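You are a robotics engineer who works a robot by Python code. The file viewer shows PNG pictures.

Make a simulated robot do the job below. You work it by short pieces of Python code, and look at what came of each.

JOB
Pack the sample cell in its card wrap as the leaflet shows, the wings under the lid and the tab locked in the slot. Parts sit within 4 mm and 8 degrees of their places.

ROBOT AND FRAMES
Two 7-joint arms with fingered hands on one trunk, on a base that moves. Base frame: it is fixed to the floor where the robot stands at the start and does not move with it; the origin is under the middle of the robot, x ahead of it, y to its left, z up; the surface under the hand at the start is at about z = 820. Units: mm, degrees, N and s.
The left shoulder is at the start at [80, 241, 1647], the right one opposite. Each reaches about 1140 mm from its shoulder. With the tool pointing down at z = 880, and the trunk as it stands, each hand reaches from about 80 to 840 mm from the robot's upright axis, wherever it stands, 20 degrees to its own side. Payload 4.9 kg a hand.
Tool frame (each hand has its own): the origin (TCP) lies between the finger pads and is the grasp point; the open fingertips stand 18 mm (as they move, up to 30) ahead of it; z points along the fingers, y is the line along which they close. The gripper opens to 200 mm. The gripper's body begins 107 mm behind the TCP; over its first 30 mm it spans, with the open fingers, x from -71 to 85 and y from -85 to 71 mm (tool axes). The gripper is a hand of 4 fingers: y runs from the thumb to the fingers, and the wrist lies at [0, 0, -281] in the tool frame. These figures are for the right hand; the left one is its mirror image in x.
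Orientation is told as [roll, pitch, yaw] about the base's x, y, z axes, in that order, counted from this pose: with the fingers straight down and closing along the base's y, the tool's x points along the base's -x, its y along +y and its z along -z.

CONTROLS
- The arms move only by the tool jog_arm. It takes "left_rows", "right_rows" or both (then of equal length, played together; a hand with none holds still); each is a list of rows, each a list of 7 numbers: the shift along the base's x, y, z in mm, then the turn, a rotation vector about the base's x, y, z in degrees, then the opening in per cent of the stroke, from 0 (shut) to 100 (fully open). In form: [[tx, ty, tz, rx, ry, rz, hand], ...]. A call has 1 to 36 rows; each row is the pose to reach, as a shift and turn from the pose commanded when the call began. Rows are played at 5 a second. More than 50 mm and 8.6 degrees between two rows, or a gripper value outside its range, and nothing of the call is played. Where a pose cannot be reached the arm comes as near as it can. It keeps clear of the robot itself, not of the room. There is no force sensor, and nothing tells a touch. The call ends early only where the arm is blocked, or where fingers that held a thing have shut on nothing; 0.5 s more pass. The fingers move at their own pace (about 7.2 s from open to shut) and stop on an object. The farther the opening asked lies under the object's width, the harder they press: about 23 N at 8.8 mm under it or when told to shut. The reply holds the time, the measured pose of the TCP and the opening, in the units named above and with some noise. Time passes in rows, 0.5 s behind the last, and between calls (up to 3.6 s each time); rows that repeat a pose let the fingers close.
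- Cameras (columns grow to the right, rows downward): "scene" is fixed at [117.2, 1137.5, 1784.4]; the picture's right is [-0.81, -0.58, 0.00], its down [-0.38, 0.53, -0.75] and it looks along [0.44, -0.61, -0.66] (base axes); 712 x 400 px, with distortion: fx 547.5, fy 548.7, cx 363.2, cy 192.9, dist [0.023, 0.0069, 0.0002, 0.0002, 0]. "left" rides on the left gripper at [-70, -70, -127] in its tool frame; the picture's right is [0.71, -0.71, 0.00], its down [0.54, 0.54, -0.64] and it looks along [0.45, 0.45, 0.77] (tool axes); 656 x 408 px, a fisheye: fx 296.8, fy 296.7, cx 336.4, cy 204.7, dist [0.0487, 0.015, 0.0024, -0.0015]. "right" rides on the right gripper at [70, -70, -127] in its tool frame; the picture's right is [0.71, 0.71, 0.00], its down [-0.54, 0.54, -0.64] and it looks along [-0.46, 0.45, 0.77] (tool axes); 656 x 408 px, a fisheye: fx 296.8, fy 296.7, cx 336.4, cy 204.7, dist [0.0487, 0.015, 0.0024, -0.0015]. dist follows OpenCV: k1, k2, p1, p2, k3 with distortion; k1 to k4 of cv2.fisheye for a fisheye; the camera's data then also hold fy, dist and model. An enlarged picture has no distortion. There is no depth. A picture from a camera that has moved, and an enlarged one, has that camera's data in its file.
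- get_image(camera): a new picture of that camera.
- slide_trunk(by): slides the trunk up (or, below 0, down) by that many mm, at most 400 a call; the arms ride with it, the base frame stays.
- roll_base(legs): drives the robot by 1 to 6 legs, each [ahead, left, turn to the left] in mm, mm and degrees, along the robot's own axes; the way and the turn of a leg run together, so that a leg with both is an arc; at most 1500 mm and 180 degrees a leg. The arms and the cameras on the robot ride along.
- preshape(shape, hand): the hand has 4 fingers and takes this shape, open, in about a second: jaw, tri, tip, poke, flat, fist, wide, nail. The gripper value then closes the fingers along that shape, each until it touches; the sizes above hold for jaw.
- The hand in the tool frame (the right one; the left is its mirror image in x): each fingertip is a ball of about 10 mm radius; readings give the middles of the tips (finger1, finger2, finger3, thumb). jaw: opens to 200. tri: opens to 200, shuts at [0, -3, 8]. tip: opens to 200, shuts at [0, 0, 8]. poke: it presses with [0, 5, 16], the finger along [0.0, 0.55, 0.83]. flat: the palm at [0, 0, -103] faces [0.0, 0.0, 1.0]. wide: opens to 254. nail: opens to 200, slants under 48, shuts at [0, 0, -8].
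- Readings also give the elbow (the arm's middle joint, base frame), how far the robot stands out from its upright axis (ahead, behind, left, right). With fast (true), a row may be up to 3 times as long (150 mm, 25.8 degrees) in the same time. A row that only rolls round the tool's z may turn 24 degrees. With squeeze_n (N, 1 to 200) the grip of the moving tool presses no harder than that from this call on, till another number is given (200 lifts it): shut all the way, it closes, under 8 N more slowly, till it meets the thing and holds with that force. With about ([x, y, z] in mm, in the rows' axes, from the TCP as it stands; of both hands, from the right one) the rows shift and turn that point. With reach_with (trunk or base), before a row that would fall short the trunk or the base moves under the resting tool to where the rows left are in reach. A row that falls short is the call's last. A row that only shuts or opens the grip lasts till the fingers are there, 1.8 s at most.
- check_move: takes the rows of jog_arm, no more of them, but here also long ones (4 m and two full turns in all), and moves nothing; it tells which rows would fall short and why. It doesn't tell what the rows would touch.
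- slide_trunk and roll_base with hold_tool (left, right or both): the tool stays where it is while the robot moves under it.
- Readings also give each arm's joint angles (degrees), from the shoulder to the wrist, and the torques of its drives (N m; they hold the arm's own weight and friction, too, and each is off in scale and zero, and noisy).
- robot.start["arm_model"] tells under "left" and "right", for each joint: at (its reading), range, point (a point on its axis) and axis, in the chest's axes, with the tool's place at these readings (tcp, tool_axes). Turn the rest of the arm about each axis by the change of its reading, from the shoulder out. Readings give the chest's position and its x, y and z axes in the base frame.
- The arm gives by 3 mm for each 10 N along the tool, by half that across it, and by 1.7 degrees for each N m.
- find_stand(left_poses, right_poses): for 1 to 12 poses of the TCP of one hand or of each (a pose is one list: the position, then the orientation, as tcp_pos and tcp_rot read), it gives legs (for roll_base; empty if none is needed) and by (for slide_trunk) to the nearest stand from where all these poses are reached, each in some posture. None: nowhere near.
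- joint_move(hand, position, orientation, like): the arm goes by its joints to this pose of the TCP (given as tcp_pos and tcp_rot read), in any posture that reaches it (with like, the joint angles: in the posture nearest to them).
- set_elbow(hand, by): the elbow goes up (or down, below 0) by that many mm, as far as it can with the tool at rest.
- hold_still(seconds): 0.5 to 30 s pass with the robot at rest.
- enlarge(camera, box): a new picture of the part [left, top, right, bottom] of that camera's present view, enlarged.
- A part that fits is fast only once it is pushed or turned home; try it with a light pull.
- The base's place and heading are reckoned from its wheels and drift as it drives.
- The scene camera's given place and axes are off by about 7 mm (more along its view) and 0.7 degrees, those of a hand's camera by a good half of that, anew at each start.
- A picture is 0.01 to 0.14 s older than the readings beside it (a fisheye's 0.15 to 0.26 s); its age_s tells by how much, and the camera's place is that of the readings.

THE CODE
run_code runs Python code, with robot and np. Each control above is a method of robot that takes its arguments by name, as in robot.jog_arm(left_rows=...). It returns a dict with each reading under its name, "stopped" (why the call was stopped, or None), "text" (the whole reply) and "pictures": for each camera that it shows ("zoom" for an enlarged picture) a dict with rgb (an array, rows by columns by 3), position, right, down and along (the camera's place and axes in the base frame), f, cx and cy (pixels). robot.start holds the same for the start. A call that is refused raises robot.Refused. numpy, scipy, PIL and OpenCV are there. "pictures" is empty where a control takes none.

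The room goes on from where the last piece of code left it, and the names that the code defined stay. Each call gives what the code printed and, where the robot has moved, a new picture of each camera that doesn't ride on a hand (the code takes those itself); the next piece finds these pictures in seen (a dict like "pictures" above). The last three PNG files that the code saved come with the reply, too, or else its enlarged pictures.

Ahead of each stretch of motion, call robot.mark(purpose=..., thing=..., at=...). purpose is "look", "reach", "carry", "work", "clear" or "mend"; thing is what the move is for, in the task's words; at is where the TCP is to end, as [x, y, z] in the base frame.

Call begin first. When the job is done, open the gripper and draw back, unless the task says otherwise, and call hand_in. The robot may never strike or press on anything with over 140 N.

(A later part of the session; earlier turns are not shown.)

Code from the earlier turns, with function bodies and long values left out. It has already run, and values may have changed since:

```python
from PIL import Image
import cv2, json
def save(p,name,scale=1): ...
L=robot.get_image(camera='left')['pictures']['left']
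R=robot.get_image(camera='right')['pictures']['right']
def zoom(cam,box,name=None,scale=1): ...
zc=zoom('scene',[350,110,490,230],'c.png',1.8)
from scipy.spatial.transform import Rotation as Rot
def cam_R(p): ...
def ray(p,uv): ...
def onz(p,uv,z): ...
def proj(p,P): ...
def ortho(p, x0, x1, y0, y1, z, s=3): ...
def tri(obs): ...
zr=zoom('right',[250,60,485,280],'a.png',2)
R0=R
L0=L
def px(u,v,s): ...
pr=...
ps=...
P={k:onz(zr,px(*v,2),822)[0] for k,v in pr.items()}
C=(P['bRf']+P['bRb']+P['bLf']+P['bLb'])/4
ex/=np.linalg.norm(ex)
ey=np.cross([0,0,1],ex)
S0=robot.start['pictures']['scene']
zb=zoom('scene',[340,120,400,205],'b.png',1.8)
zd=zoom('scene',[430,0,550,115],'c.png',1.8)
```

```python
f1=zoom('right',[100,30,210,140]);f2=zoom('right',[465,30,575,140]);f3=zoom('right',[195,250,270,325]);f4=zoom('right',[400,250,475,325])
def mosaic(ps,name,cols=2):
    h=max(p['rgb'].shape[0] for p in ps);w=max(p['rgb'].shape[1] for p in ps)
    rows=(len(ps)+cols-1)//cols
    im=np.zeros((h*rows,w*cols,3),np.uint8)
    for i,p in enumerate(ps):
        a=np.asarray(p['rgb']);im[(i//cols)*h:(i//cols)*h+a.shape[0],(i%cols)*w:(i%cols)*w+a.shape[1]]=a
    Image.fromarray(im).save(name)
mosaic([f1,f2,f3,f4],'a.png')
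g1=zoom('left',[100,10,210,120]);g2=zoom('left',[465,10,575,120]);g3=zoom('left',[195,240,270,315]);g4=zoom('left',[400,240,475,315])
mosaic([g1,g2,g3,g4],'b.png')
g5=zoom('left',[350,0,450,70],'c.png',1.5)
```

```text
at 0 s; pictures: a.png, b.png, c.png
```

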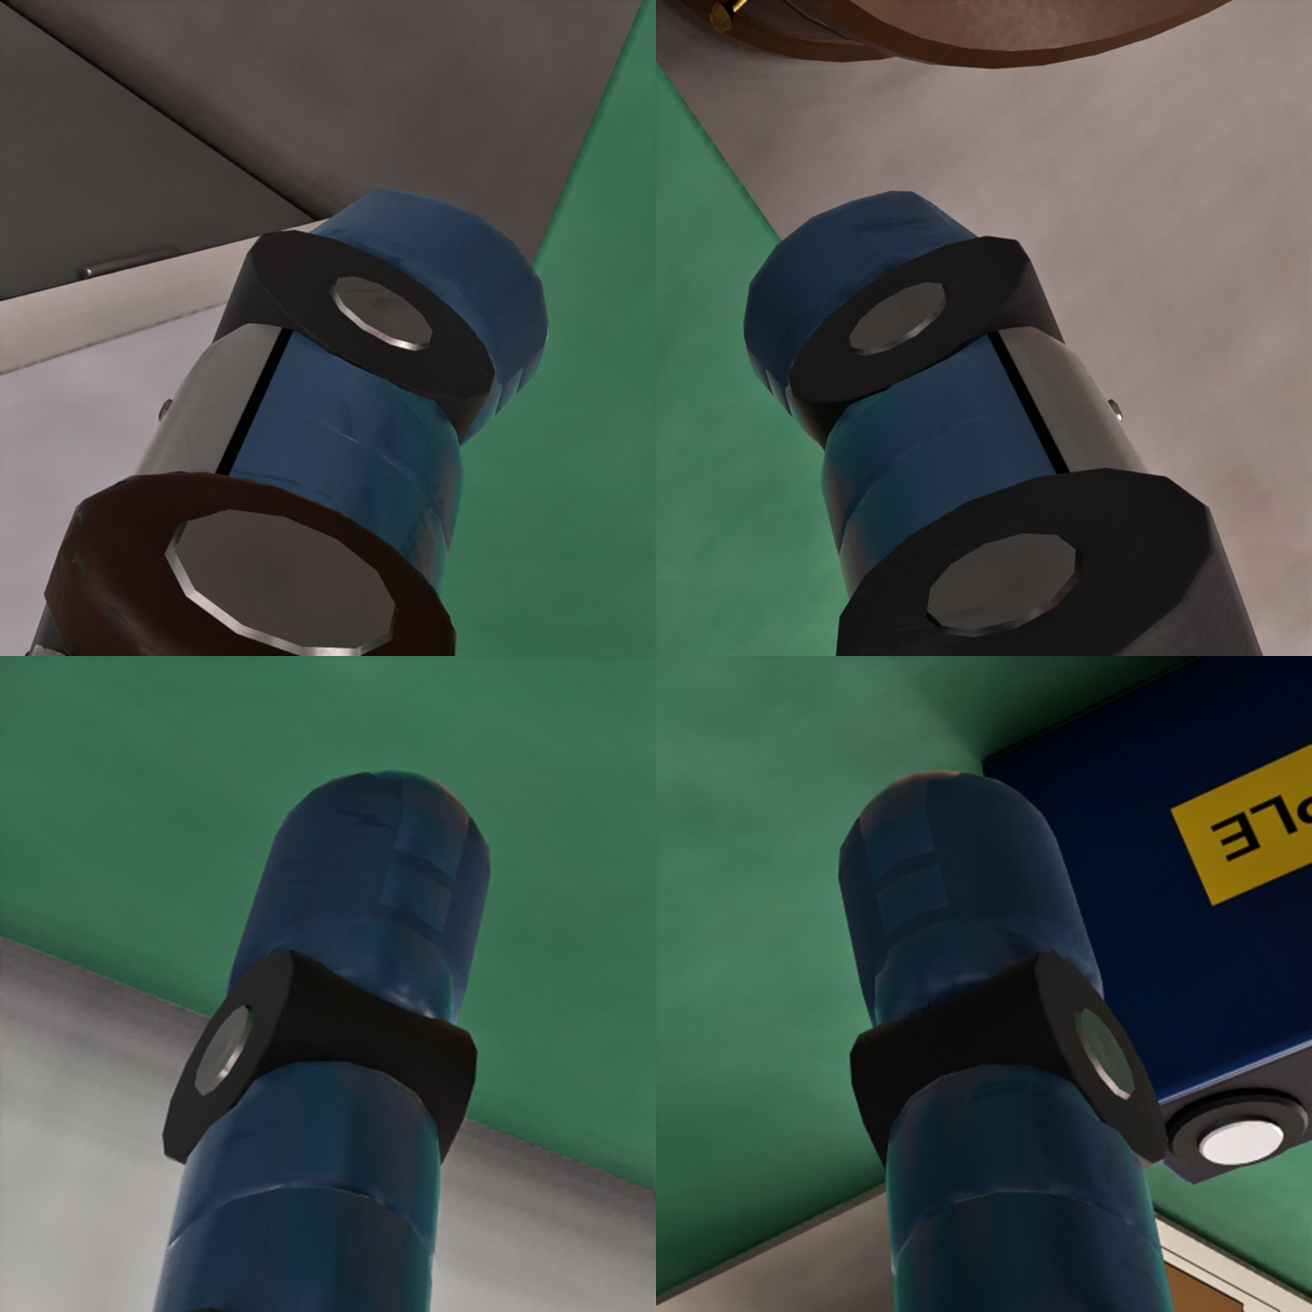

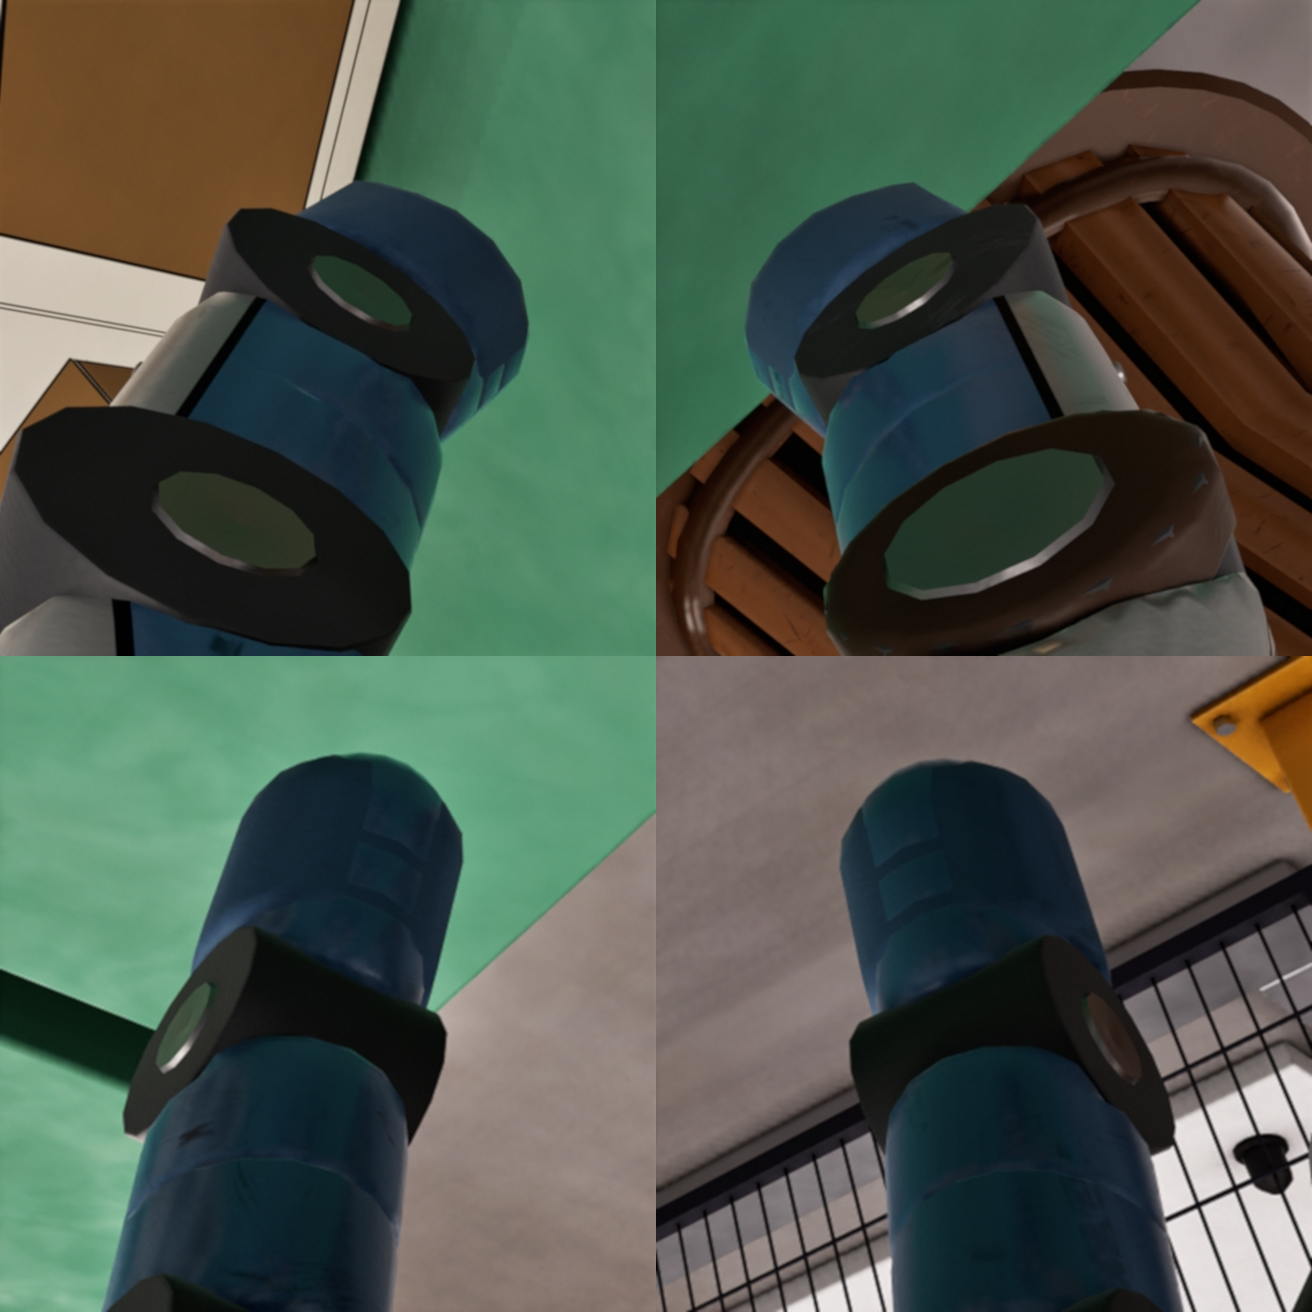

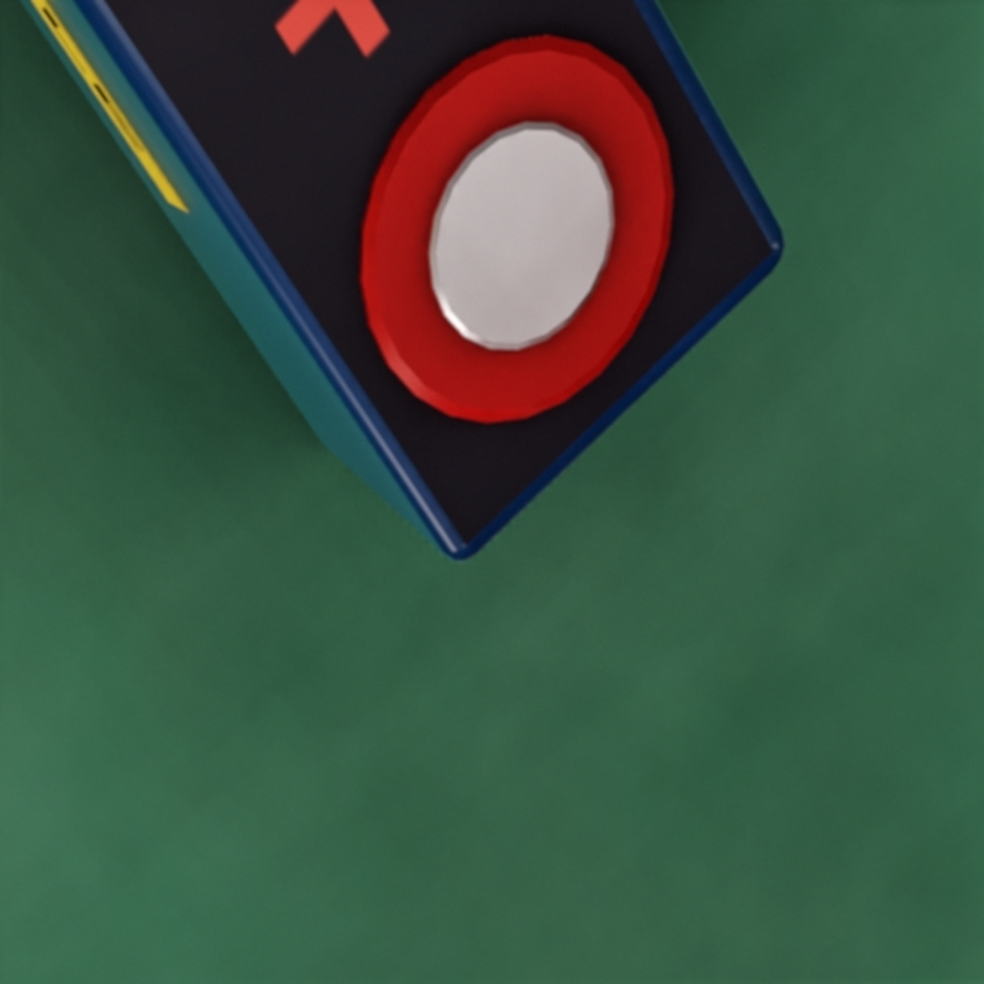

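```python
np.set_printoptions(precision=2,suppress=True,linewidth=170)
for i in range(4):
    r=robot.get_image(camera='left');p=r['pictures']['left']
    print(p['position'],p['along']*100,p['right']*100,r.get('left_tcp_pos'),r.get('left_tcp_rot'))
print(r['text']);print(r.keys())
r=robot.check_move(left_rows=[[0,0,-10,0,0,0,100]]);print(r['text'],r.keys())
print([m for m in dir(robot) if not m.startswith('_')])
```

```text
[ 678.9  288.3 1199.8] [-45.47  45.6  -76.51] [-70.74 -70.68  -0.09] None None
[ 678.9  288.3 1199.8] [-45.47  45.6  -76.51] [-70.74 -70.68  -0.09] None None
[ 678.9  288.3 1199.8] [-45.47  45.6  -76.51] [-70.74 -70.68  -0.09] None None
[ 678.9  288.3 1199.8] [-45.47  45.6  -76.51] [-70.74 -70.68  -0.09] None None
taken
dict_keys(['stopped', 'text', 'taken', 'pictures'])
every row is in reach
left fingertips at the last pose, as now bent (base frame): [[719.0, 358.0, 1057.0], [609.0, 468.0, 1057.0], [499.0, 358.0, 1057.0], [609.0, 248.0, 1057.0]] dict_keys(['stopped', 'text', 'every row is in reach', 'left fingertips at the last pose, as now bent (base frame)', 'pictures'])
['Refused', 'start']
at 0 s; pictures: scene
```

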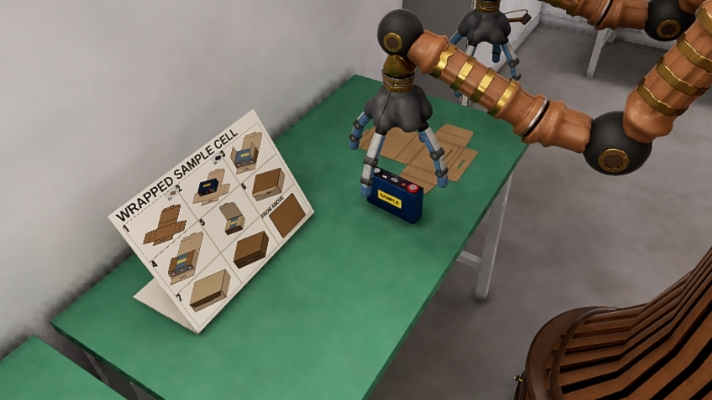

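```python
from scipy.optimize import least_squares
R0t=np.diag([-1.,1,-1])
def rpy2R(rpy): return Rot.from_euler('xyz',rpy,degrees=True).as_matrix()@R0t
def R2rpy(Rm): return Rot.from_matrix(Rm@R0t.T).as_euler('xyz',degrees=True)
def corr(p,c):
    q=dict(p);Rc=cam_R(p).T
    Rn=Rc@Rot.from_rotvec(np.radians(c[3:6])).as_matrix()
    q['position']=np.array(p['position'])+Rc@c[:3];q['right'],q['down'],q['along']=Rn.T
    return q
st=robot.start
def toolpose(r,h): return np.array(r[h+'_tcp_pos'],float),rpy2R(r[h+'_tcp_rot'])
par0=dict(zt=820,cx=705,cy=7,cyaw=5.2,bu=54,bv=79.2,wall=42,wing=45,wu=45.5,fw=43,bk=44.3,lid=114.5,lip=23.7,lipv=67.2,tab=9.7,tv0=20.3,tv1=17.5,s0=19.4,s1=25.4,sv=22,fv=78.5,lv=79,wcu=53.5,
 ex=660,ey=247,eyaw=-1.5,eL=148,eT=39,eH=96,zd=-18,w=11.5,rm=102,zm=-58,wm=13,wt=11.5,th=1.5)
for c in 'SLR':
    for i in range(6): par0[c+str(i)]=0.
def cc(q,c): return np.array([q[c+str(i)] for i in range(6)])
def cardpt(q,k):
    bu,bv=q['bu'],q['bv'];u1=bu+q['bk'];u2=u1+q['lid'];u3=u2+q['lip'];u4=u3+q['tab'];v1=bv+q['wall'];v2=v1+q['wing']
    T={'Rw_f':(-q['wu'],-v2),'Rw_b':(q['wu'],-v2),'Lw_f':(-q['wu'],v2),'Lw_b':(q['wu'],v2),'Rc_f':(-q['wcu'],-v1),'Rc_b':(q['wcu'],-v1),'Lc_f':(-q['wcu'],v1),'Lc_b':(q['wcu'],v1),
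    'bRf':(-bu,-bv),'bRb':(bu,-bv),'bLf':(-bu,bv),'bLb':(bu,bv),'fR':(-bu-q['fw'],-q['fv']),'fL':(-bu-q['fw'],q['fv']),'lidR':(u2,-q['lv']),'lidL':(u2,q['lv']),'lipR':(u3,-q['lipv']),'lipL':(u3,q['lipv']),
    'tabR0':(u3,-q['tv0']),'tabL0':(u3,q['tv0']),'tabR':(u4,-q['tv1']),'tabL':(u4,q['tv1']),'s1':(-bu-q['s1'],-q['sv']),'s2':(-bu-q['s0'],-q['sv']),'s3':(-bu-q['s0'],q['sv']),'s4':(-bu-q['s1'],q['sv']),'bkR':(u1,-q['lv']),'bkL':(u1,q['lv'])}
    u,v=T[k];a=np.radians(q['cyaw'])
    return np.array([q['cx']+u*np.cos(a)-v*np.sin(a),q['cy']+u*np.sin(a)+v*np.cos(a),q['zt']+q['th']])
def cellpt(q,i,j,k,ins=0.4):
    a=np.radians(q['eyaw']);u=i*(q['eL']/2-ins);v=j*(q['eT']/2-ins)
    return np.array([q['ex']+u*np.cos(a)-v*np.sin(a),q['ey']+u*np.sin(a)+v*np.cos(a),q['zt']+(q['eH']-ins if k else ins)])
def pin(q,pose,rad,side,mid=False,r=110,thumb=False):
    rad=np.array(rad+(0,),float);side=np.array(side+(0,),float)
    t=rad*(q['rm']+r-110 if mid else r)+side*(q['wm'] if mid else (q['wt'] if thumb else q['w']))+[0,0,q['zm'] if mid else q['zd']]
    return pose[0]+pose[1]@t
PL=toolpose(st,'left');PR=toolpose(st,'right')
OBS=[]
def add(c,p,uv,f,sig,name): OBS.append((c,{k:v for k,v in p.items() if k!='rgb'},np.array(uv,float),f,sig,name))
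for k,v in pr.items():
    if k[0]!='o': add('R',zr,px(*v,2),lambda q,k=k:cardpt(q,k),1.5 if k[:2] in('bk','Rc','Lc') else .6,k)
for k,v in {'Rw_f':(960,129),'Rw_b':(797,81),'bRf':(910,224),'fR':(990,250),'fL':(860,427),'Lw_f':(677,498),'bLb':(565,326),'lidL':(274,222),'s1':(911,298),'s3':(862,346),'tabL':(293,149),'tabR':(326,115)}.items():
    if k in('lidL',): k='lipL'
    add('S',zc,px(*v,1.8),lambda q,k=k:cardpt(q,k),.8,k)
for k,v in {(1,1,0):(323,543),(-1,1,0):(601,684),(-1,-1,0):(651,634),(-1,1,1):(611,511),(-1,-1,1):(662,465)}.items(): add('S',zc,px(*v,1.8),lambda q,k=k:cellpt(q,*k),1,'cell'+str(k))
for k,v in {(-1,1,1):(459,556),(-1,-1,1):(781,247),(-1,1,0):(322,440)}.items(): add('L',g5,px(*v,1.5),lambda q,k=k:cellpt(q,*k),2 if k[2] else 6,'cell'+str(k))
add('R',f4,(983-656,762-656),lambda q:cellpt(q,1,-1,0),3,'cellb');add('R',f4,(1192-656,1184-656),lambda q:cellpt(q,1,1,1),3,'cellt')
for uv,rad,side,mid in [((495,155),(-1,0),(0,1),0),((532,45),(-1,0),(0,1),1),((650,522),(0,1),(1,0),0),((685,361),(0,1),(1,0),1),((1223,455),(1,0),(0,1),0),((1182,303),(1,0),(0,1),1)]:
    add('S',zb,px(*uv,1.8),lambda q,a=(rad,side,mid):pin(q,PL,*a),2.5,'pinL')
add('S',zd,px(777,399,1.8),lambda q:pin(q,PR,(1,0),(0,1),1,109.3),2,'pinR');add('S',zd,px(703,323,1.8),lambda q:pin(q,PR,(0,-1),(1,0),0,109.5,True),2,'pinR')
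# tool pose implied by camera data
MOUNT={'L':(np.array([-70,-70,-127.]),np.array([[.7071,-.7071,0],[.5417,.5417,-.6428],[.4545,.4545,.766]])),'R':(np.array([70,-70,-127.]),np.array([[.7071,.7071,0],[-.5417,.5417,-.6428],[-.4545,.4545,.766]]))}
def pose_from_cam(p,c):
    Rt=cam_R(p).T@MOUNT[c][1];return np.array(p['position'])-Rt@MOUNT[c][0],Rt
for c,p in (('L',L0),('R',R0)):
    a=pose_from_cam(p,c);print(c,a[0],R2rpy(a[1]))
for p,uv,a in [(f1,(381,313),((0,-1),(1,0),0,110,True)),(f2,(242,317),((1,0),(0,-1),0)),(f2,(347,583),((1,0),(0,-1),1)),(f3,(222,393),((-1,0),(0,-1),0)),(f4,(452,396),((0,1),(1,0),0))]:
    add('R',p,uv,lambda q,a=a:pin(q,PR,*a),7,'pin')
for p,uv,a in [(g1,(361,290),((-1,0),(0,-1),0)),(g1,(236,519),((-1,0),(0,-1),1)),(g2,(249,288),((0,-1),(-1,0),0,110,True)),(g3,(184,370),((0,1),(-1,0),0)),(g4,(458,379),((1,0),(0,-1),0))]:
    add('L',p,uv,lambda q,a=a:pin(q,PL,*a),7,'pin')
for c,pose,p,uv,t in [('R',PR,f3,(383,222),(-110,0,8)),('R',PR,f4,(292,222),(0,110,8)),('L',PL,g3,(352,208),(0,110,8)),('L',PL,g4,(296,212),(110,0,8))]:
    add(c,p,uv,lambda q,pose=pose,t=t:pose[0]+pose[1]@np.array(t,float),10,'tip')
PRI={'zt':4,'th':.3}
for i in range(6):
    PRI['S%d'%i]=8 if i<3 else .7;PRI['L%d'%i]=PRI['R%d'%i]=4 if i<3 else .4
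def BA(verbose=True):
    keys=list(par0)
    def res(x):
        q=dict(zip(keys,x));o=[]
        for c,p,uv,f,s,n in OBS: o.append((proj(corr(p,cc(q,c)),f(q))[0]-uv)/s)
        return np.r_[np.concatenate(o),[(q[k]-par0[k])/PRI.get(k,50) for k in keys]]
    s=least_squares(res,[par0[k] for k in keys],loss='soft_l1',f_scale=2)
    q=dict(zip(keys,s.x));sd=np.sqrt(np.diag(np.linalg.inv(s.jac.T@s.jac)))
    print(' '.join('%s=%.2f(%.2f)'%(k,q[k],e) for k,e in zip(keys,sd)))
    for i,o in enumerate(OBS):
        e=s.fun[2*i:2*i+2]
        if np.abs(e).max()>2: print(o[0],o[5],e)
    return q
Q=BA()
```

```text
L [ 608.87  358.54 1072.95] [ 0.1   0.02 -0.02]
R [ 664.17 -131.7  1039.01] [-0.    0.09  0.09]
zt=819.20(1.09) cx=699.30(0.58) cy=-1.25(0.54) cyaw=4.84(0.12) bu=53.64(0.21) bv=78.30(0.25) wall=41.43(0.50) wing=44.76(0.49) wu=45.20(0.20) fw=42.45(0.28) bk=43.66(0.80) lid=113.03(0.97) lip=23.08(0.59) lipv=66.18(0.37) tab=9.94(0.50) tv0=20.06(0.45) tv1=17.11(0.30) s0=19.14(0.28) s1=25.08(0.28) sv=21.92(0.18) fv=77.67(0.28) lv=78.12(0.37) wcu=53.11(0.45) ex=678.78(0.64) ey=254.54(0.77) eyaw=-1.40(0.37) eL=146.43(0.86) eT=38.07(0.36) eH=96.06(0.73) zd=-15.72(0.70) w=10.07(0.35) rm=95.28(0.46) zm=-56.96(1.11) wm=11.91(0.83) wt=10.50(0.78) th=1.69(0.29) S0=1.35(2.33) S1=0.88(2.08) S2=0.92(3.99) S3=0.13(0.10) S4=-0.86(0.11) S5=0.67(0.11) L0=2.74(0.97) L1=0.72(0.93) L2=-1.92(0.67) L3=-0.61(0.23) L4=-0.14(0.25) L5=-0.17(0.14) R0=0.78(0.60) R1=-6.04(0.57) R2=-2.52(0.63) R3=0.43(0.08) R4=-0.27(0.13) R5=0.05(0.11)
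S lipL [-10.67 -12.55]
S pinL [2.49 1.13]
at 0 s; pictures: none, as the robot has not moved
```

```python
OBS[:]=[o for o in OBS if not(o[0]=='S' and o[5]=='lipL')]
Q=BA()
zl=zoom('scene',[100,100,320,340])
cn=np.array([[187,193],[428,15],[527,186],[334,386]],float)
nn=(cn-[zl['cx'],zl['cy']])/zl['f']
H=cv2.getPerspectiveTransform(np.float32([[0,0],[420,0],[420,297],[0,297]]),np.float32(nn))
def leafview(x0,y0,x1,y1,s=8):
    c=cv2.perspectiveTransform(np.float32([[[x0,y0],[x1,y0],[x1,y1],[x0,y1]]]),H)[0]*547.5+[363.2,192.9]
    z=zoom('scene',[int(c[:,0].min()),int(c[:,1].min()+8),int(c[:,0].max()),int(c[:,1].max()-8)])
    K=np.array([[z['f'],0,z['cx']],[0,z['f'],z['cy']],[0,0,1]]);M=K@H@np.array([[1/s,0,x0],[0,1/s,y0],[0,0,1]])
    im=cv2.warpPerspective(np.asarray(z['rgb']).astype(np.uint8),M,(int((x1-x0)*s),int((y1-y0)*s)),flags=cv2.WARP_INVERSE_MAP|cv2.INTER_CUBIC)
    return {'rgb':(255*(im/255)**.6).astype(np.uint8)}
save(leafview(280,122,410,206),'a.png');save(leafview(10,205,140,290),'b.png');save(leafview(145,205,275,290),'c.png')
```

```text
zt=819.06(1.09) cx=699.53(0.58) cy=-1.30(0.54) cyaw=4.86(0.12) bu=53.67(0.21) bv=78.31(0.25) wall=41.44(0.50) wing=44.78(0.49) wu=45.24(0.20) fw=42.46(0.28) bk=43.75(0.80) lid=113.20(0.97) lip=23.47(0.59) lipv=66.22(0.41) tab=9.32(0.51) tv0=20.10(0.39) tv1=17.12(0.31) s0=19.14(0.28) s1=25.08(0.28) sv=21.92(0.18) fv=77.66(0.28) lv=78.17(0.38) wcu=53.15(0.45) ex=678.78(0.64) ey=254.39(0.76) eyaw=-1.40(0.36) eL=146.49(0.85) eT=38.07(0.36) eH=96.15(0.73) zd=-15.72(0.69) w=10.11(0.35) rm=95.31(0.46) zm=-56.93(1.11) wm=11.97(0.84) wt=10.47(0.77) th=1.67(0.29) S0=0.88(2.37) S1=0.42(2.08) S2=2.92(4.01) S3=0.10(0.10) S4=-0.83(0.11) S5=0.60(0.11) L0=2.77(0.96) L1=0.74(0.92) L2=-1.97(0.66) L3=-0.59(0.23) L4=-0.14(0.25) L5=-0.15(0.14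) R0=0.90(0.60) R1=-6.11(0.57) R2=-2.59(0.63) R3=0.41(0.08) R4=-0.31(0.13) R5=0.01(0.11)
S pinL [2.65 1.23]
at 0 s; pictures: a.png, b.png, c.png
```

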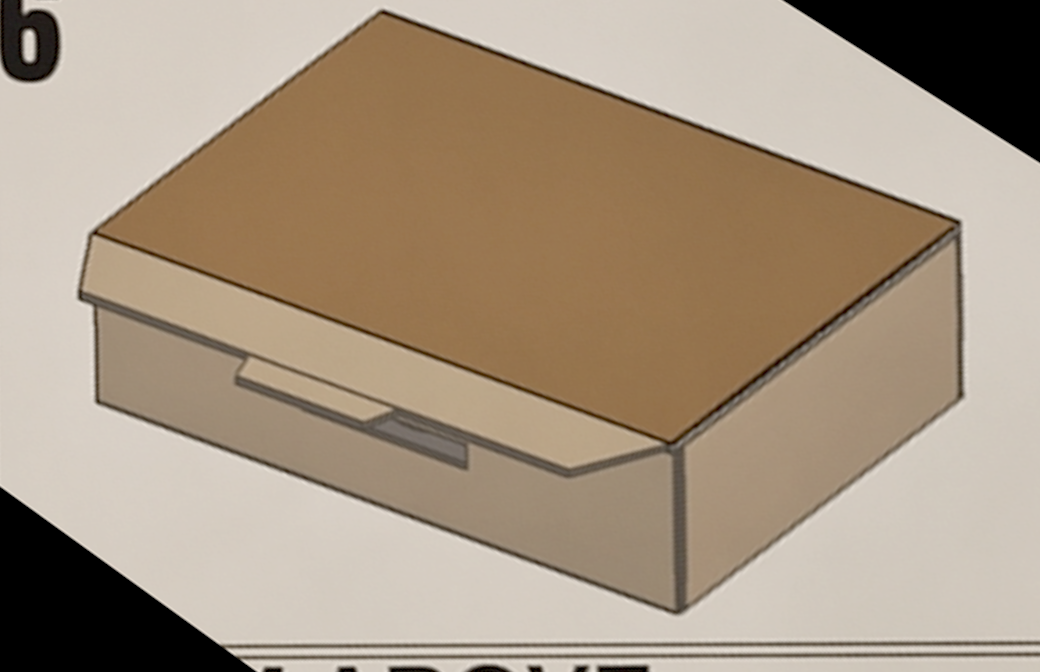

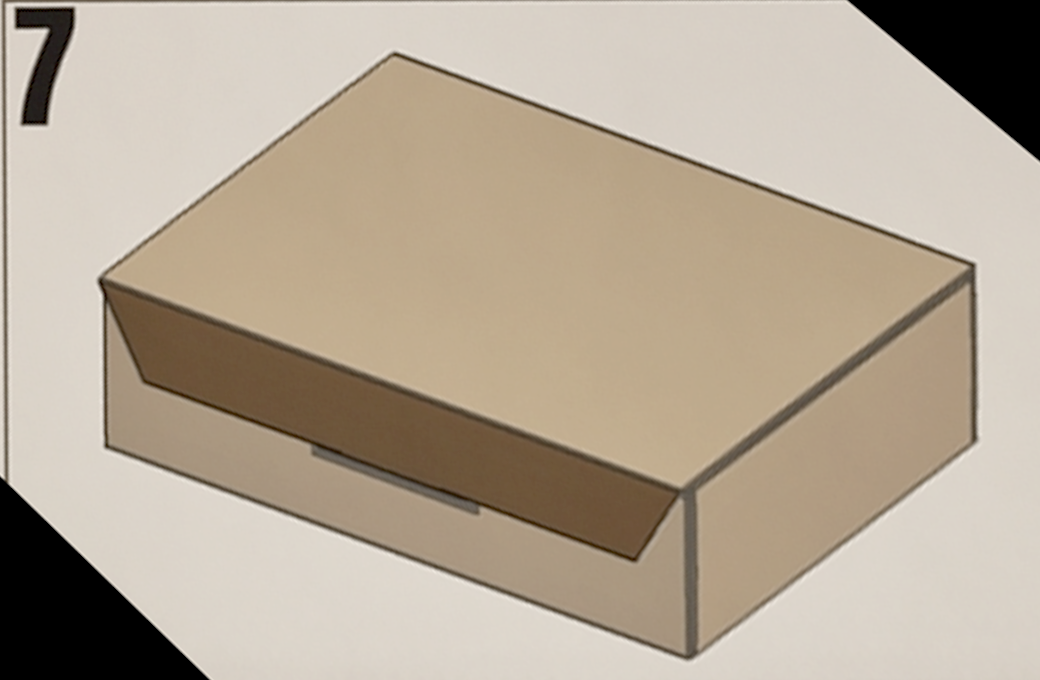

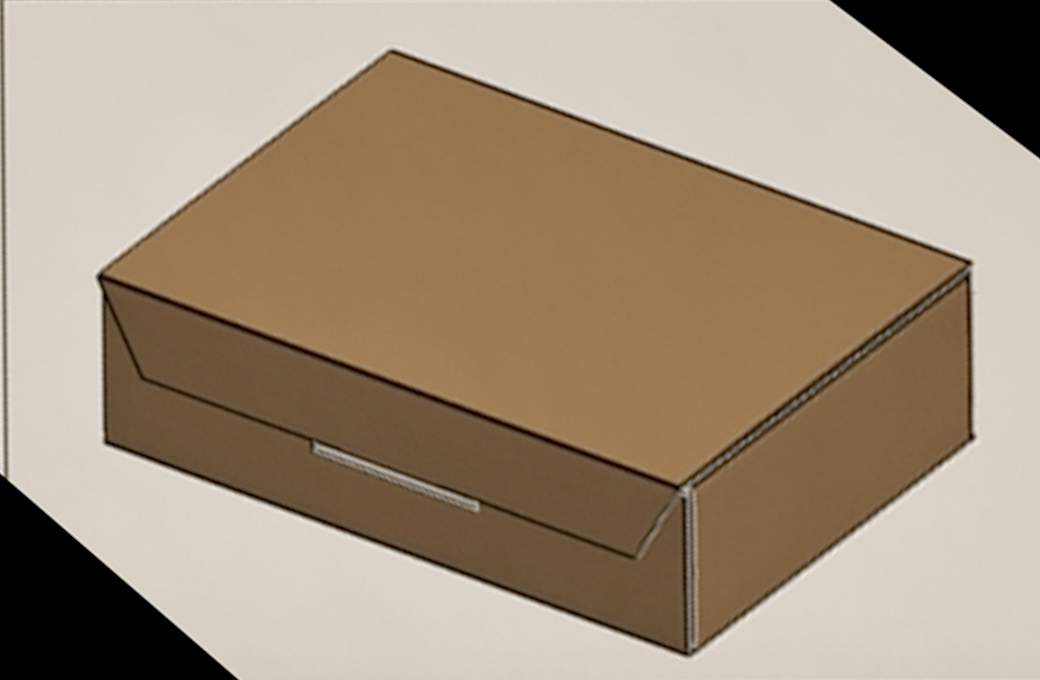

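```python
def show(r,hs=('left','right'),full=False):
    print('stopped',r['stopped'],'clock',r.get('clock'))
    for h in hs:
        print(h,r[h+'_tcp_pos'],r[h+'_tcp_rot'],'w',r[h+'_width'],r[h+'_shape'])
        print('  tips',r[h+'_fingertips']);print('  q',r[h+'_joint angles'],'tau',r[h+'_joint torques'],'elb',r[h+'_elbow'])
robot.mark(purpose='reach',thing='sample cell',at=[679,254,905])
r=robot.preshape(shape='tip',hand='left');show(r)
r=robot.preshape(shape='poke',hand='right');show(r);print(r['text'])
def grab(cam): return robot.get_image(camera=cam)['pictures'][cam]
L=grab('left');R=grab('right');mosaic([L,R],'a.png',1)
for c,p in (('L',L),('R',R)):
    a=pose_from_cam(p,c);print(c,a[0],R2rpy(a[1]))
zs=zoom('scene',[320,0,560,230],'b.png',1.8)
```

```text
stopped None clock 0.9
left [609.5, 357.0, 1075.0] [-0.1, 0.1, 0.0] w 199.9 tip
  tips [[-140.4, -0.5, -7.8], [-0.2, 110.2, 7.5], [141.2, 0.4, -8.8], [0.4, -110.6, 7.8]]
  q [10.0, 13.7, 3.0, 101.1, -0.7, -114.7, 76.8] tau [1.1, 20.92, -0.08, 13.77, 0.1, -0.16, 0.1] elb [222.3, 269.1, 1219.4]
right [665.8, -131.2, 1039.0] [-0.1, 0.2, 0.1] w 199.9 jaw
  tips [[109.3, 0.1, 8.2], [0.6, 108.8, 7.6], [-108.9, 0.7, 8.0], [-0.9, -109.7, 7.9]]
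  q [11.4, 21.0, -29.3, 88.6, 10.4, -106.7, -70.7] tau [1.38, 22.92, 3.33, 11.89, -0.3, -0.21, -0.14] elb [276.8, -259.2, 1241.6]
stopped None clock 2.5
left [609.6, 357.0, 1074.9] [-0.1, 0.1, 0.0] w 199.3 tip
  tips [[-146.1, 0.0, -13.0], [-0.2, 110.2, 7.5], [146.1, 0.3, -13.7], [0.4, -110.6, 7.8]]
  q [10.0, 13.7, 3.0, 101.1, -0.7, -114.7, 76.8] tau [1.52, 20.29, 0.36, 13.16, -0.02, -0.22, 0.06] elb [222.3, 269.1, 1219.4]
right [665.9, -131.2, 1039.1] [-0.1, 0.2, 0.1] w 0.0 poke
  tips [[33.4, 0.0, -35.9], [0.2, 32.3, -35.3], [-32.3, -0.3, -37.1], [-0.7, 2.0, 7.2]]
  q [11.4, 20.9, -29.3, 88.6, 10.5, -106.7, -70.7] tau [2.05, 22.99, 2.5, 13.19, -0.38, -0.08, -0.02] elb [276.8, -259.2, 1241.6]
clock: 2.5
left_tcp_pos: [609.6, 357.0, 1074.9]
left_tcp_rot: [-0.1, 0.1, 0.0]
left_width: 199.3
left_shape: tip
left_fingertips: [[-146.1, 0.0, -13.0], [-0.2, 110.2, 7.5], [146.1, 0.3, -13.7], [0.4, -110.6, 7.8]]
left_joint angles: [10.0, 13.7, 3.0, 101.1, -0.7, -114.7, 76.8]
left_joint torques: [1.52, 20.29, 0.36, 13.16, -0.02, -0.22, 0.06]
left_elbow: [222.3, 269.1, 1219.4]
right_tcp_pos: [665.9, -131.2, 1039.1]
right_tcp_rot: [-0.1, 0.2, 0.1]
right_width: 0.0
right_shape: poke
right_fingertips: [[33.4, 0.0, -35.9], [0.2, 32.3, -35.3], [-32.3, -0.3, -37.1], [-0.7, 2.0, 7.2]]
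right_joint angles: [11.4, 20.9, -29.3, 88.6, 10.5, -106.7, -70.7]
right_joint torques: [2.05, 22.99, 2.5, 13.19, -0.38, -0.08, -0.02]
right_elbow: [276.8, -259.2, 1241.6]
trunk travel left (down, up): [-664.0, 176.0]
robot x, y, heading: [1.0, 2.2, 0.1]
stands out: [771.0, 300.0, 479.0, 332.0]
chest position: [7.6, 0.6, 1647.2]
chest axes: [[1.0, 0.0, -0.004], [0.0, 1.0, -0.0005], [0.004, 0.0005, 1.0]]
L [ 609.24  358.47 1072.9 ] [ 0.07  0.08 -0.02]
R [ 664.57 -131.75 1039.31] [-0.02  0.14  0.09]
at 2 s; pictures: scene, a.png, b.png
```

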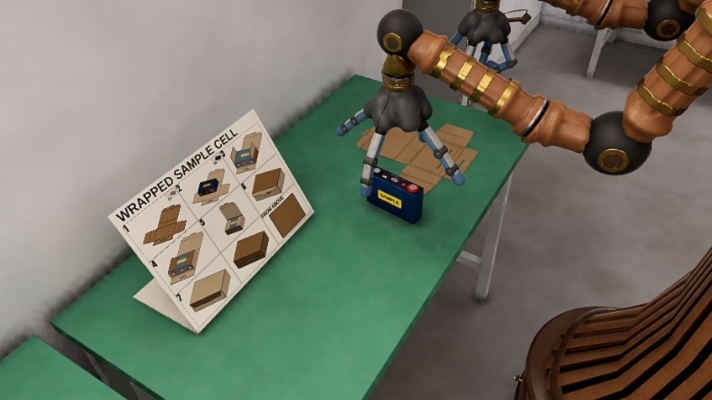

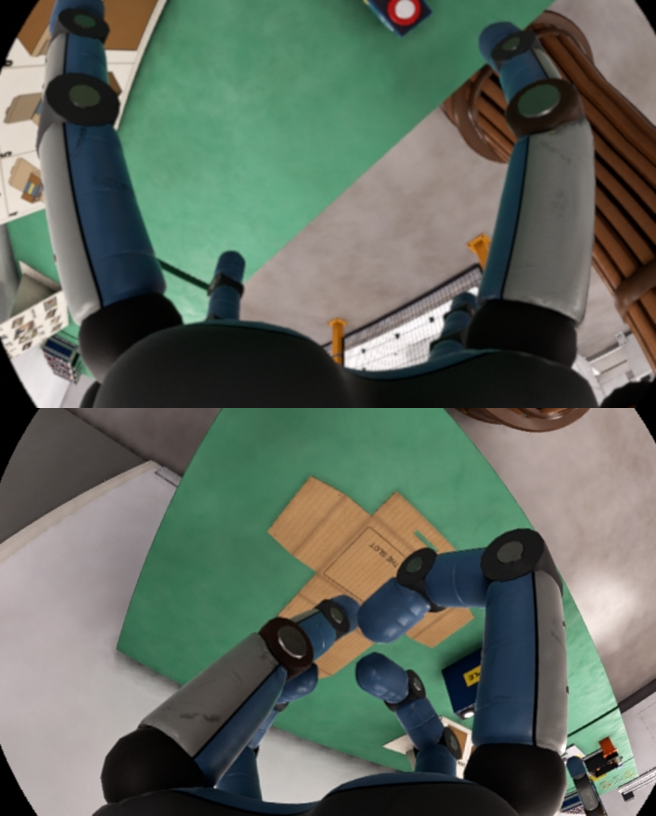

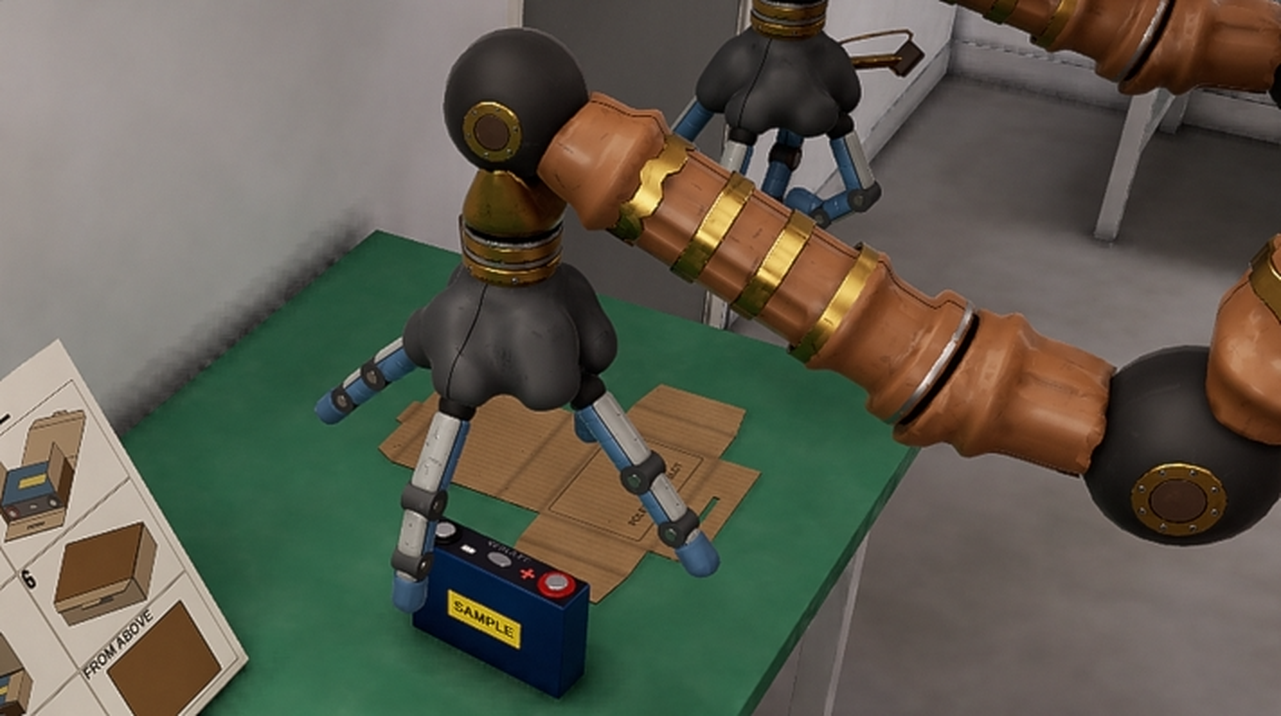

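```python
from scipy.spatial.transform import Slerp, RotationSpline
from scipy.interpolate import PchipInterpolator, CubicSpline
def Rz(a): return Rot.from_euler('z',a,degrees=True).as_matrix()
def Rax(ax,a): ax=np.array(ax,float);return Rot.from_rotvec(np.radians(a)*ax/np.linalg.norm(ax)).as_matrix()
CMD={'left':[np.array([609.3,357.4,1075.0]),R0t.copy(),100.],'right':[np.array([665.6,-131.2,1039.0]),R0t.copy(),100.]}
LOG=[]
def ang(A,B): return np.degrees(np.linalg.norm(Rot.from_matrix(A@B.T).as_rotvec()))
def path(h,wps,n=None,v=30,w=6,start=None,ease=True):
    pts=[start or CMD[h]]+[list(x) for x in wps]
    for i in range(1,len(pts)):
        if len(pts[i])<3: pts[i].append(pts[i-1][2])
    d=[max(np.linalg.norm(np.array(b[0])-a[0])/v,ang(a[1],b[1])/w,1e-3) for a,b in zip(pts,pts[1:])]
    t=np.r_[0,np.cumsum(d)]
    if n is None: n=max(1,int(np.ceil(t[-1]*(1.25 if ease else 1))))
    s=np.arange(1,n+1)/n
    if ease: s=.5*s+.5*(3*s**2-2*s**3)
    s=np.clip(s*t[-1],0,t[-1])
    Pp=PchipInterpolator(t,np.array([p[0] for p in pts],float))(s);Rr=Slerp(t,Rot.from_matrix([p[1] for p in pts]))(s).as_matrix();g=np.interp(s,t,[p[2] for p in pts])
    return [[Pp[i],Rr[i],g[i]] for i in range(n)]
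def torows(h,ps): return [[float(x) for x in np.r_[np.array(p[0])-CMD[h][0],np.degrees(Rot.from_matrix(p[1]@CMD[h][1].T).as_rotvec()),p[2]]] for p in ps]
def pad(left,right):
    d={h:list(p) for h,p in(('left',left),('right',right)) if p is not None};n=max(len(p) for p in d.values())
    return {h:p+[p[-1]]*(n-len(p)) for h,p in d.items()},n
def chk(left=None,right=None):
    d,n=pad(left,right);idx=np.unique(np.linspace(0,n-1,min(n,36)).round().astype(int))
    print(n,robot.check_move(**{h+'_rows':torows(h,[p[i] for i in idx]) for h,p in d.items()})['text'])
def go(left=None,right=None,**kw):
    global r
    d,n=pad(left,right)
    for i in range(0,n,36):
        r=robot.jog_arm(**{h+'_rows':torows(h,p[i:i+36]) for h,p in d.items()},**kw)
        for h,p in d.items(): e=p[i:i+36][-1];CMD[h]=[np.array(e[0],float),np.array(e[1]),e[2]]
        LOG.append(({k:v for k,v in r.items() if k!='pictures'},{h:list(CMD[h]) for h in CMD}))
        if r['stopped']: print(r['text']);break
    show(r,list(d))
    for h in d: print(h,'err',np.array(r[h+'_tcp_pos'])-CMD[h][0],np.degrees(Rot.from_matrix(rpy2R(r[h+'_tcp_rot'])@CMD[h][1].T).as_rotvec()))
    return r
ZT=819.2
a0=np.array([np.cos(np.radians(Q['eyaw'])),np.sin(np.radians(Q['eyaw'])),0]);n0=np.cross([0,0,1],a0)
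Rg=Rax(a0,-18)@Rz(-90+Q['eyaw'])@R0t;print(Rg[:,2])
G=np.array([Q['ex'],Q['ey'],ZT+56])+2*n0
pre=G-Rg[:,2]*85
pl=path('left',[(pre,Rg,87)]);prr=path('right',[(np.array([690,-240,1020.]),Rz(4.9)@R0t)],n=len(pl))
chk(pl,prr)
robot.mark(purpose='reach',thing='sample cell',at=G.tolist())
go(pl,prr)
L=grab('left');R=grab('right');mosaic([L,R],'a.png',1)
for c,p in (('L',L),('R',R)):
    a=pose_from_cam(p,c);print(c,a[0],R2rpy(a[1]))
```

```text
[-0.01 -0.31 -0.95]
20 every row is in reach
left fingertips at the last pose, as now bent (base frame): [[676.0, 148.0, 1013.0], [789.0, 278.0, 948.0], [682.0, 426.0, 923.0], [569.0, 283.0, 948.0]]
right fingertips at the last pose, as now bent (base frame): [[655.0, -243.0, 1056.0], [685.0, -208.0, 1055.0], [721.0, -238.0, 1057.0], [688.0, -239.0, 1013.0]]
stopped None clock 7.5
left [679.2, 282.5, 956.1] [-0.1, -18.0, -91.1] w 174.6 tip
  tips [[-146.1, 0.0, -13.0], [-0.4, 97.0, 7.3], [146.1, 0.3, -13.7], [0.1, -96.9, 8.1]]
  q [15.7, 20.6, -5.1, 73.1, 19.5, -97.1, -10.4] tau [1.27, 23.34, 1.05, 13.35, 0.55, -0.21, 0.13] elb [266.7, 288.6, 1241.8]
right [687.6, -240.0, 1021.1] [0.1, 0.2, 5.0] w 0.0 poke
  tips [[33.8, 0.3, -38.8], [0.4, 34.1, -37.9], [-33.8, 0.6, -39.0], [0.1, 0.3, 8.0]]
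  q [20.1, 22.0, -27.6, 84.2, 10.3, -103.8, -86.7] tau [1.88, 23.54, 2.82, 13.14, -0.26, -0.22, -0.04] elb [274.6, -290.9, 1247.6]
left err [-0.27 -0.15  0.06] [0.   0.1  0.27]
right err [-2.4  0.   1.1] [0.08 0.21 0.1 ]
L [678.86 281.98 955.64] [ -0.06 -17.95 -91.27]
R [ 688.1  -241.67 1020.44] [0.03 0.33 4.99]
at 8 s; pictures: scene, a.png
```

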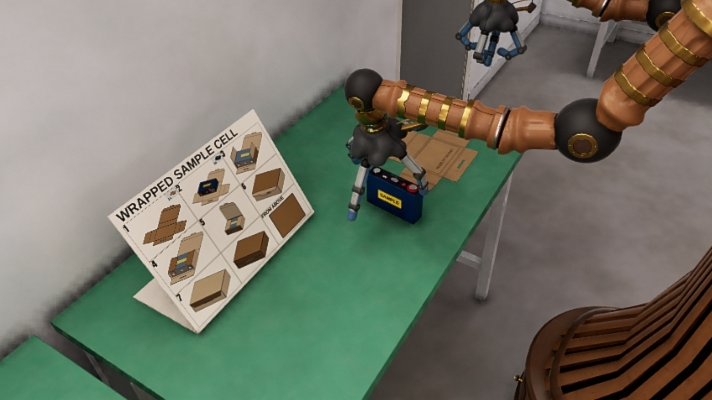

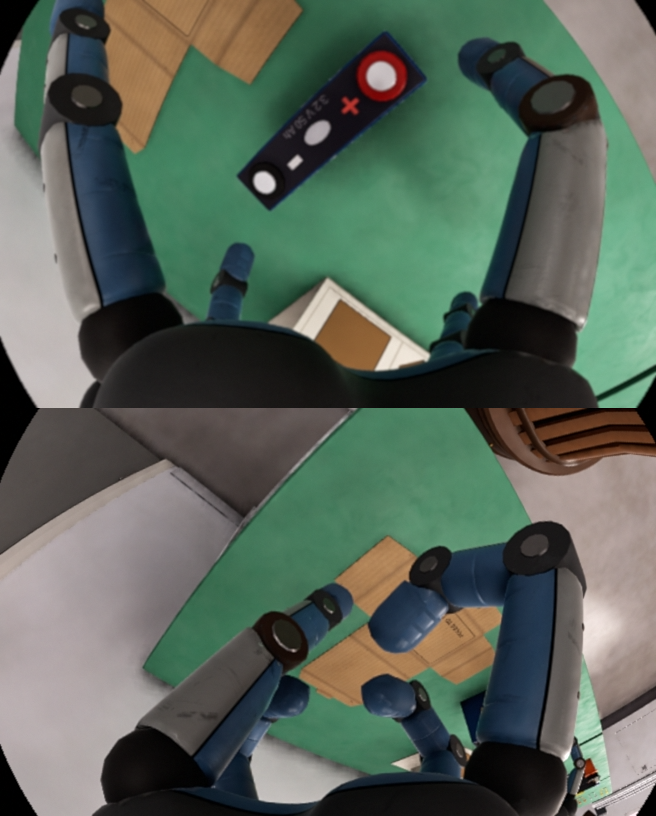

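```python
def overlay(p,c,polys,name=None,s=2,col=(255,0,255)):
    q=corr(p,cc(Q,c)) if c else p
    im=cv2.resize(np.asarray(p['rgb']).astype(np.uint8),None,fx=s,fy=s,interpolation=cv2.INTER_CUBIC)
    im=(255*(im/255)**.75).astype(np.uint8)
    for pl in polys:
        uv=(proj(q,pl)+.5)*s-.5
        if len(uv)==1: cv2.circle(im,tuple(np.round(uv[0]).astype(int)),4,col,1,cv2.LINE_AA)
        else: cv2.polylines(im,[np.round(uv*16).astype(np.int32)],False,col,1,cv2.LINE_AA,4)
    if name: Image.fromarray(im).save(name)
    return {'rgb':im}
OUT=['bRf','Rc_f','Rw_f','Rw_b','Rc_b','bRb','lidR','lipR','tabR0','tabR','tabL','tabL0','lipL','lidL','bLb','Lc_b','Lw_b','Lw_f','Lc_f','bLf','fL','fR','bRf']
mod=[[cardpt(Q,k)] for k in OUT]+[[cellpt(Q,i,j,k)] for i in(1,-1) for j in (1,-1) for k in(0,1)]
l1=zoom('left',[215,20,440,225]);r1=zoom('right',[290,115,510,320]);l2=zoom('left',[110,0,320,170])
overlay(l1,'L',mod,'a.png');overlay(r1,'R',mod,'b.png');overlay(l2,'L',mod,'c.png');r_1=r
```

```text
at 8 s; pictures: a.png, b.png, c.png
```

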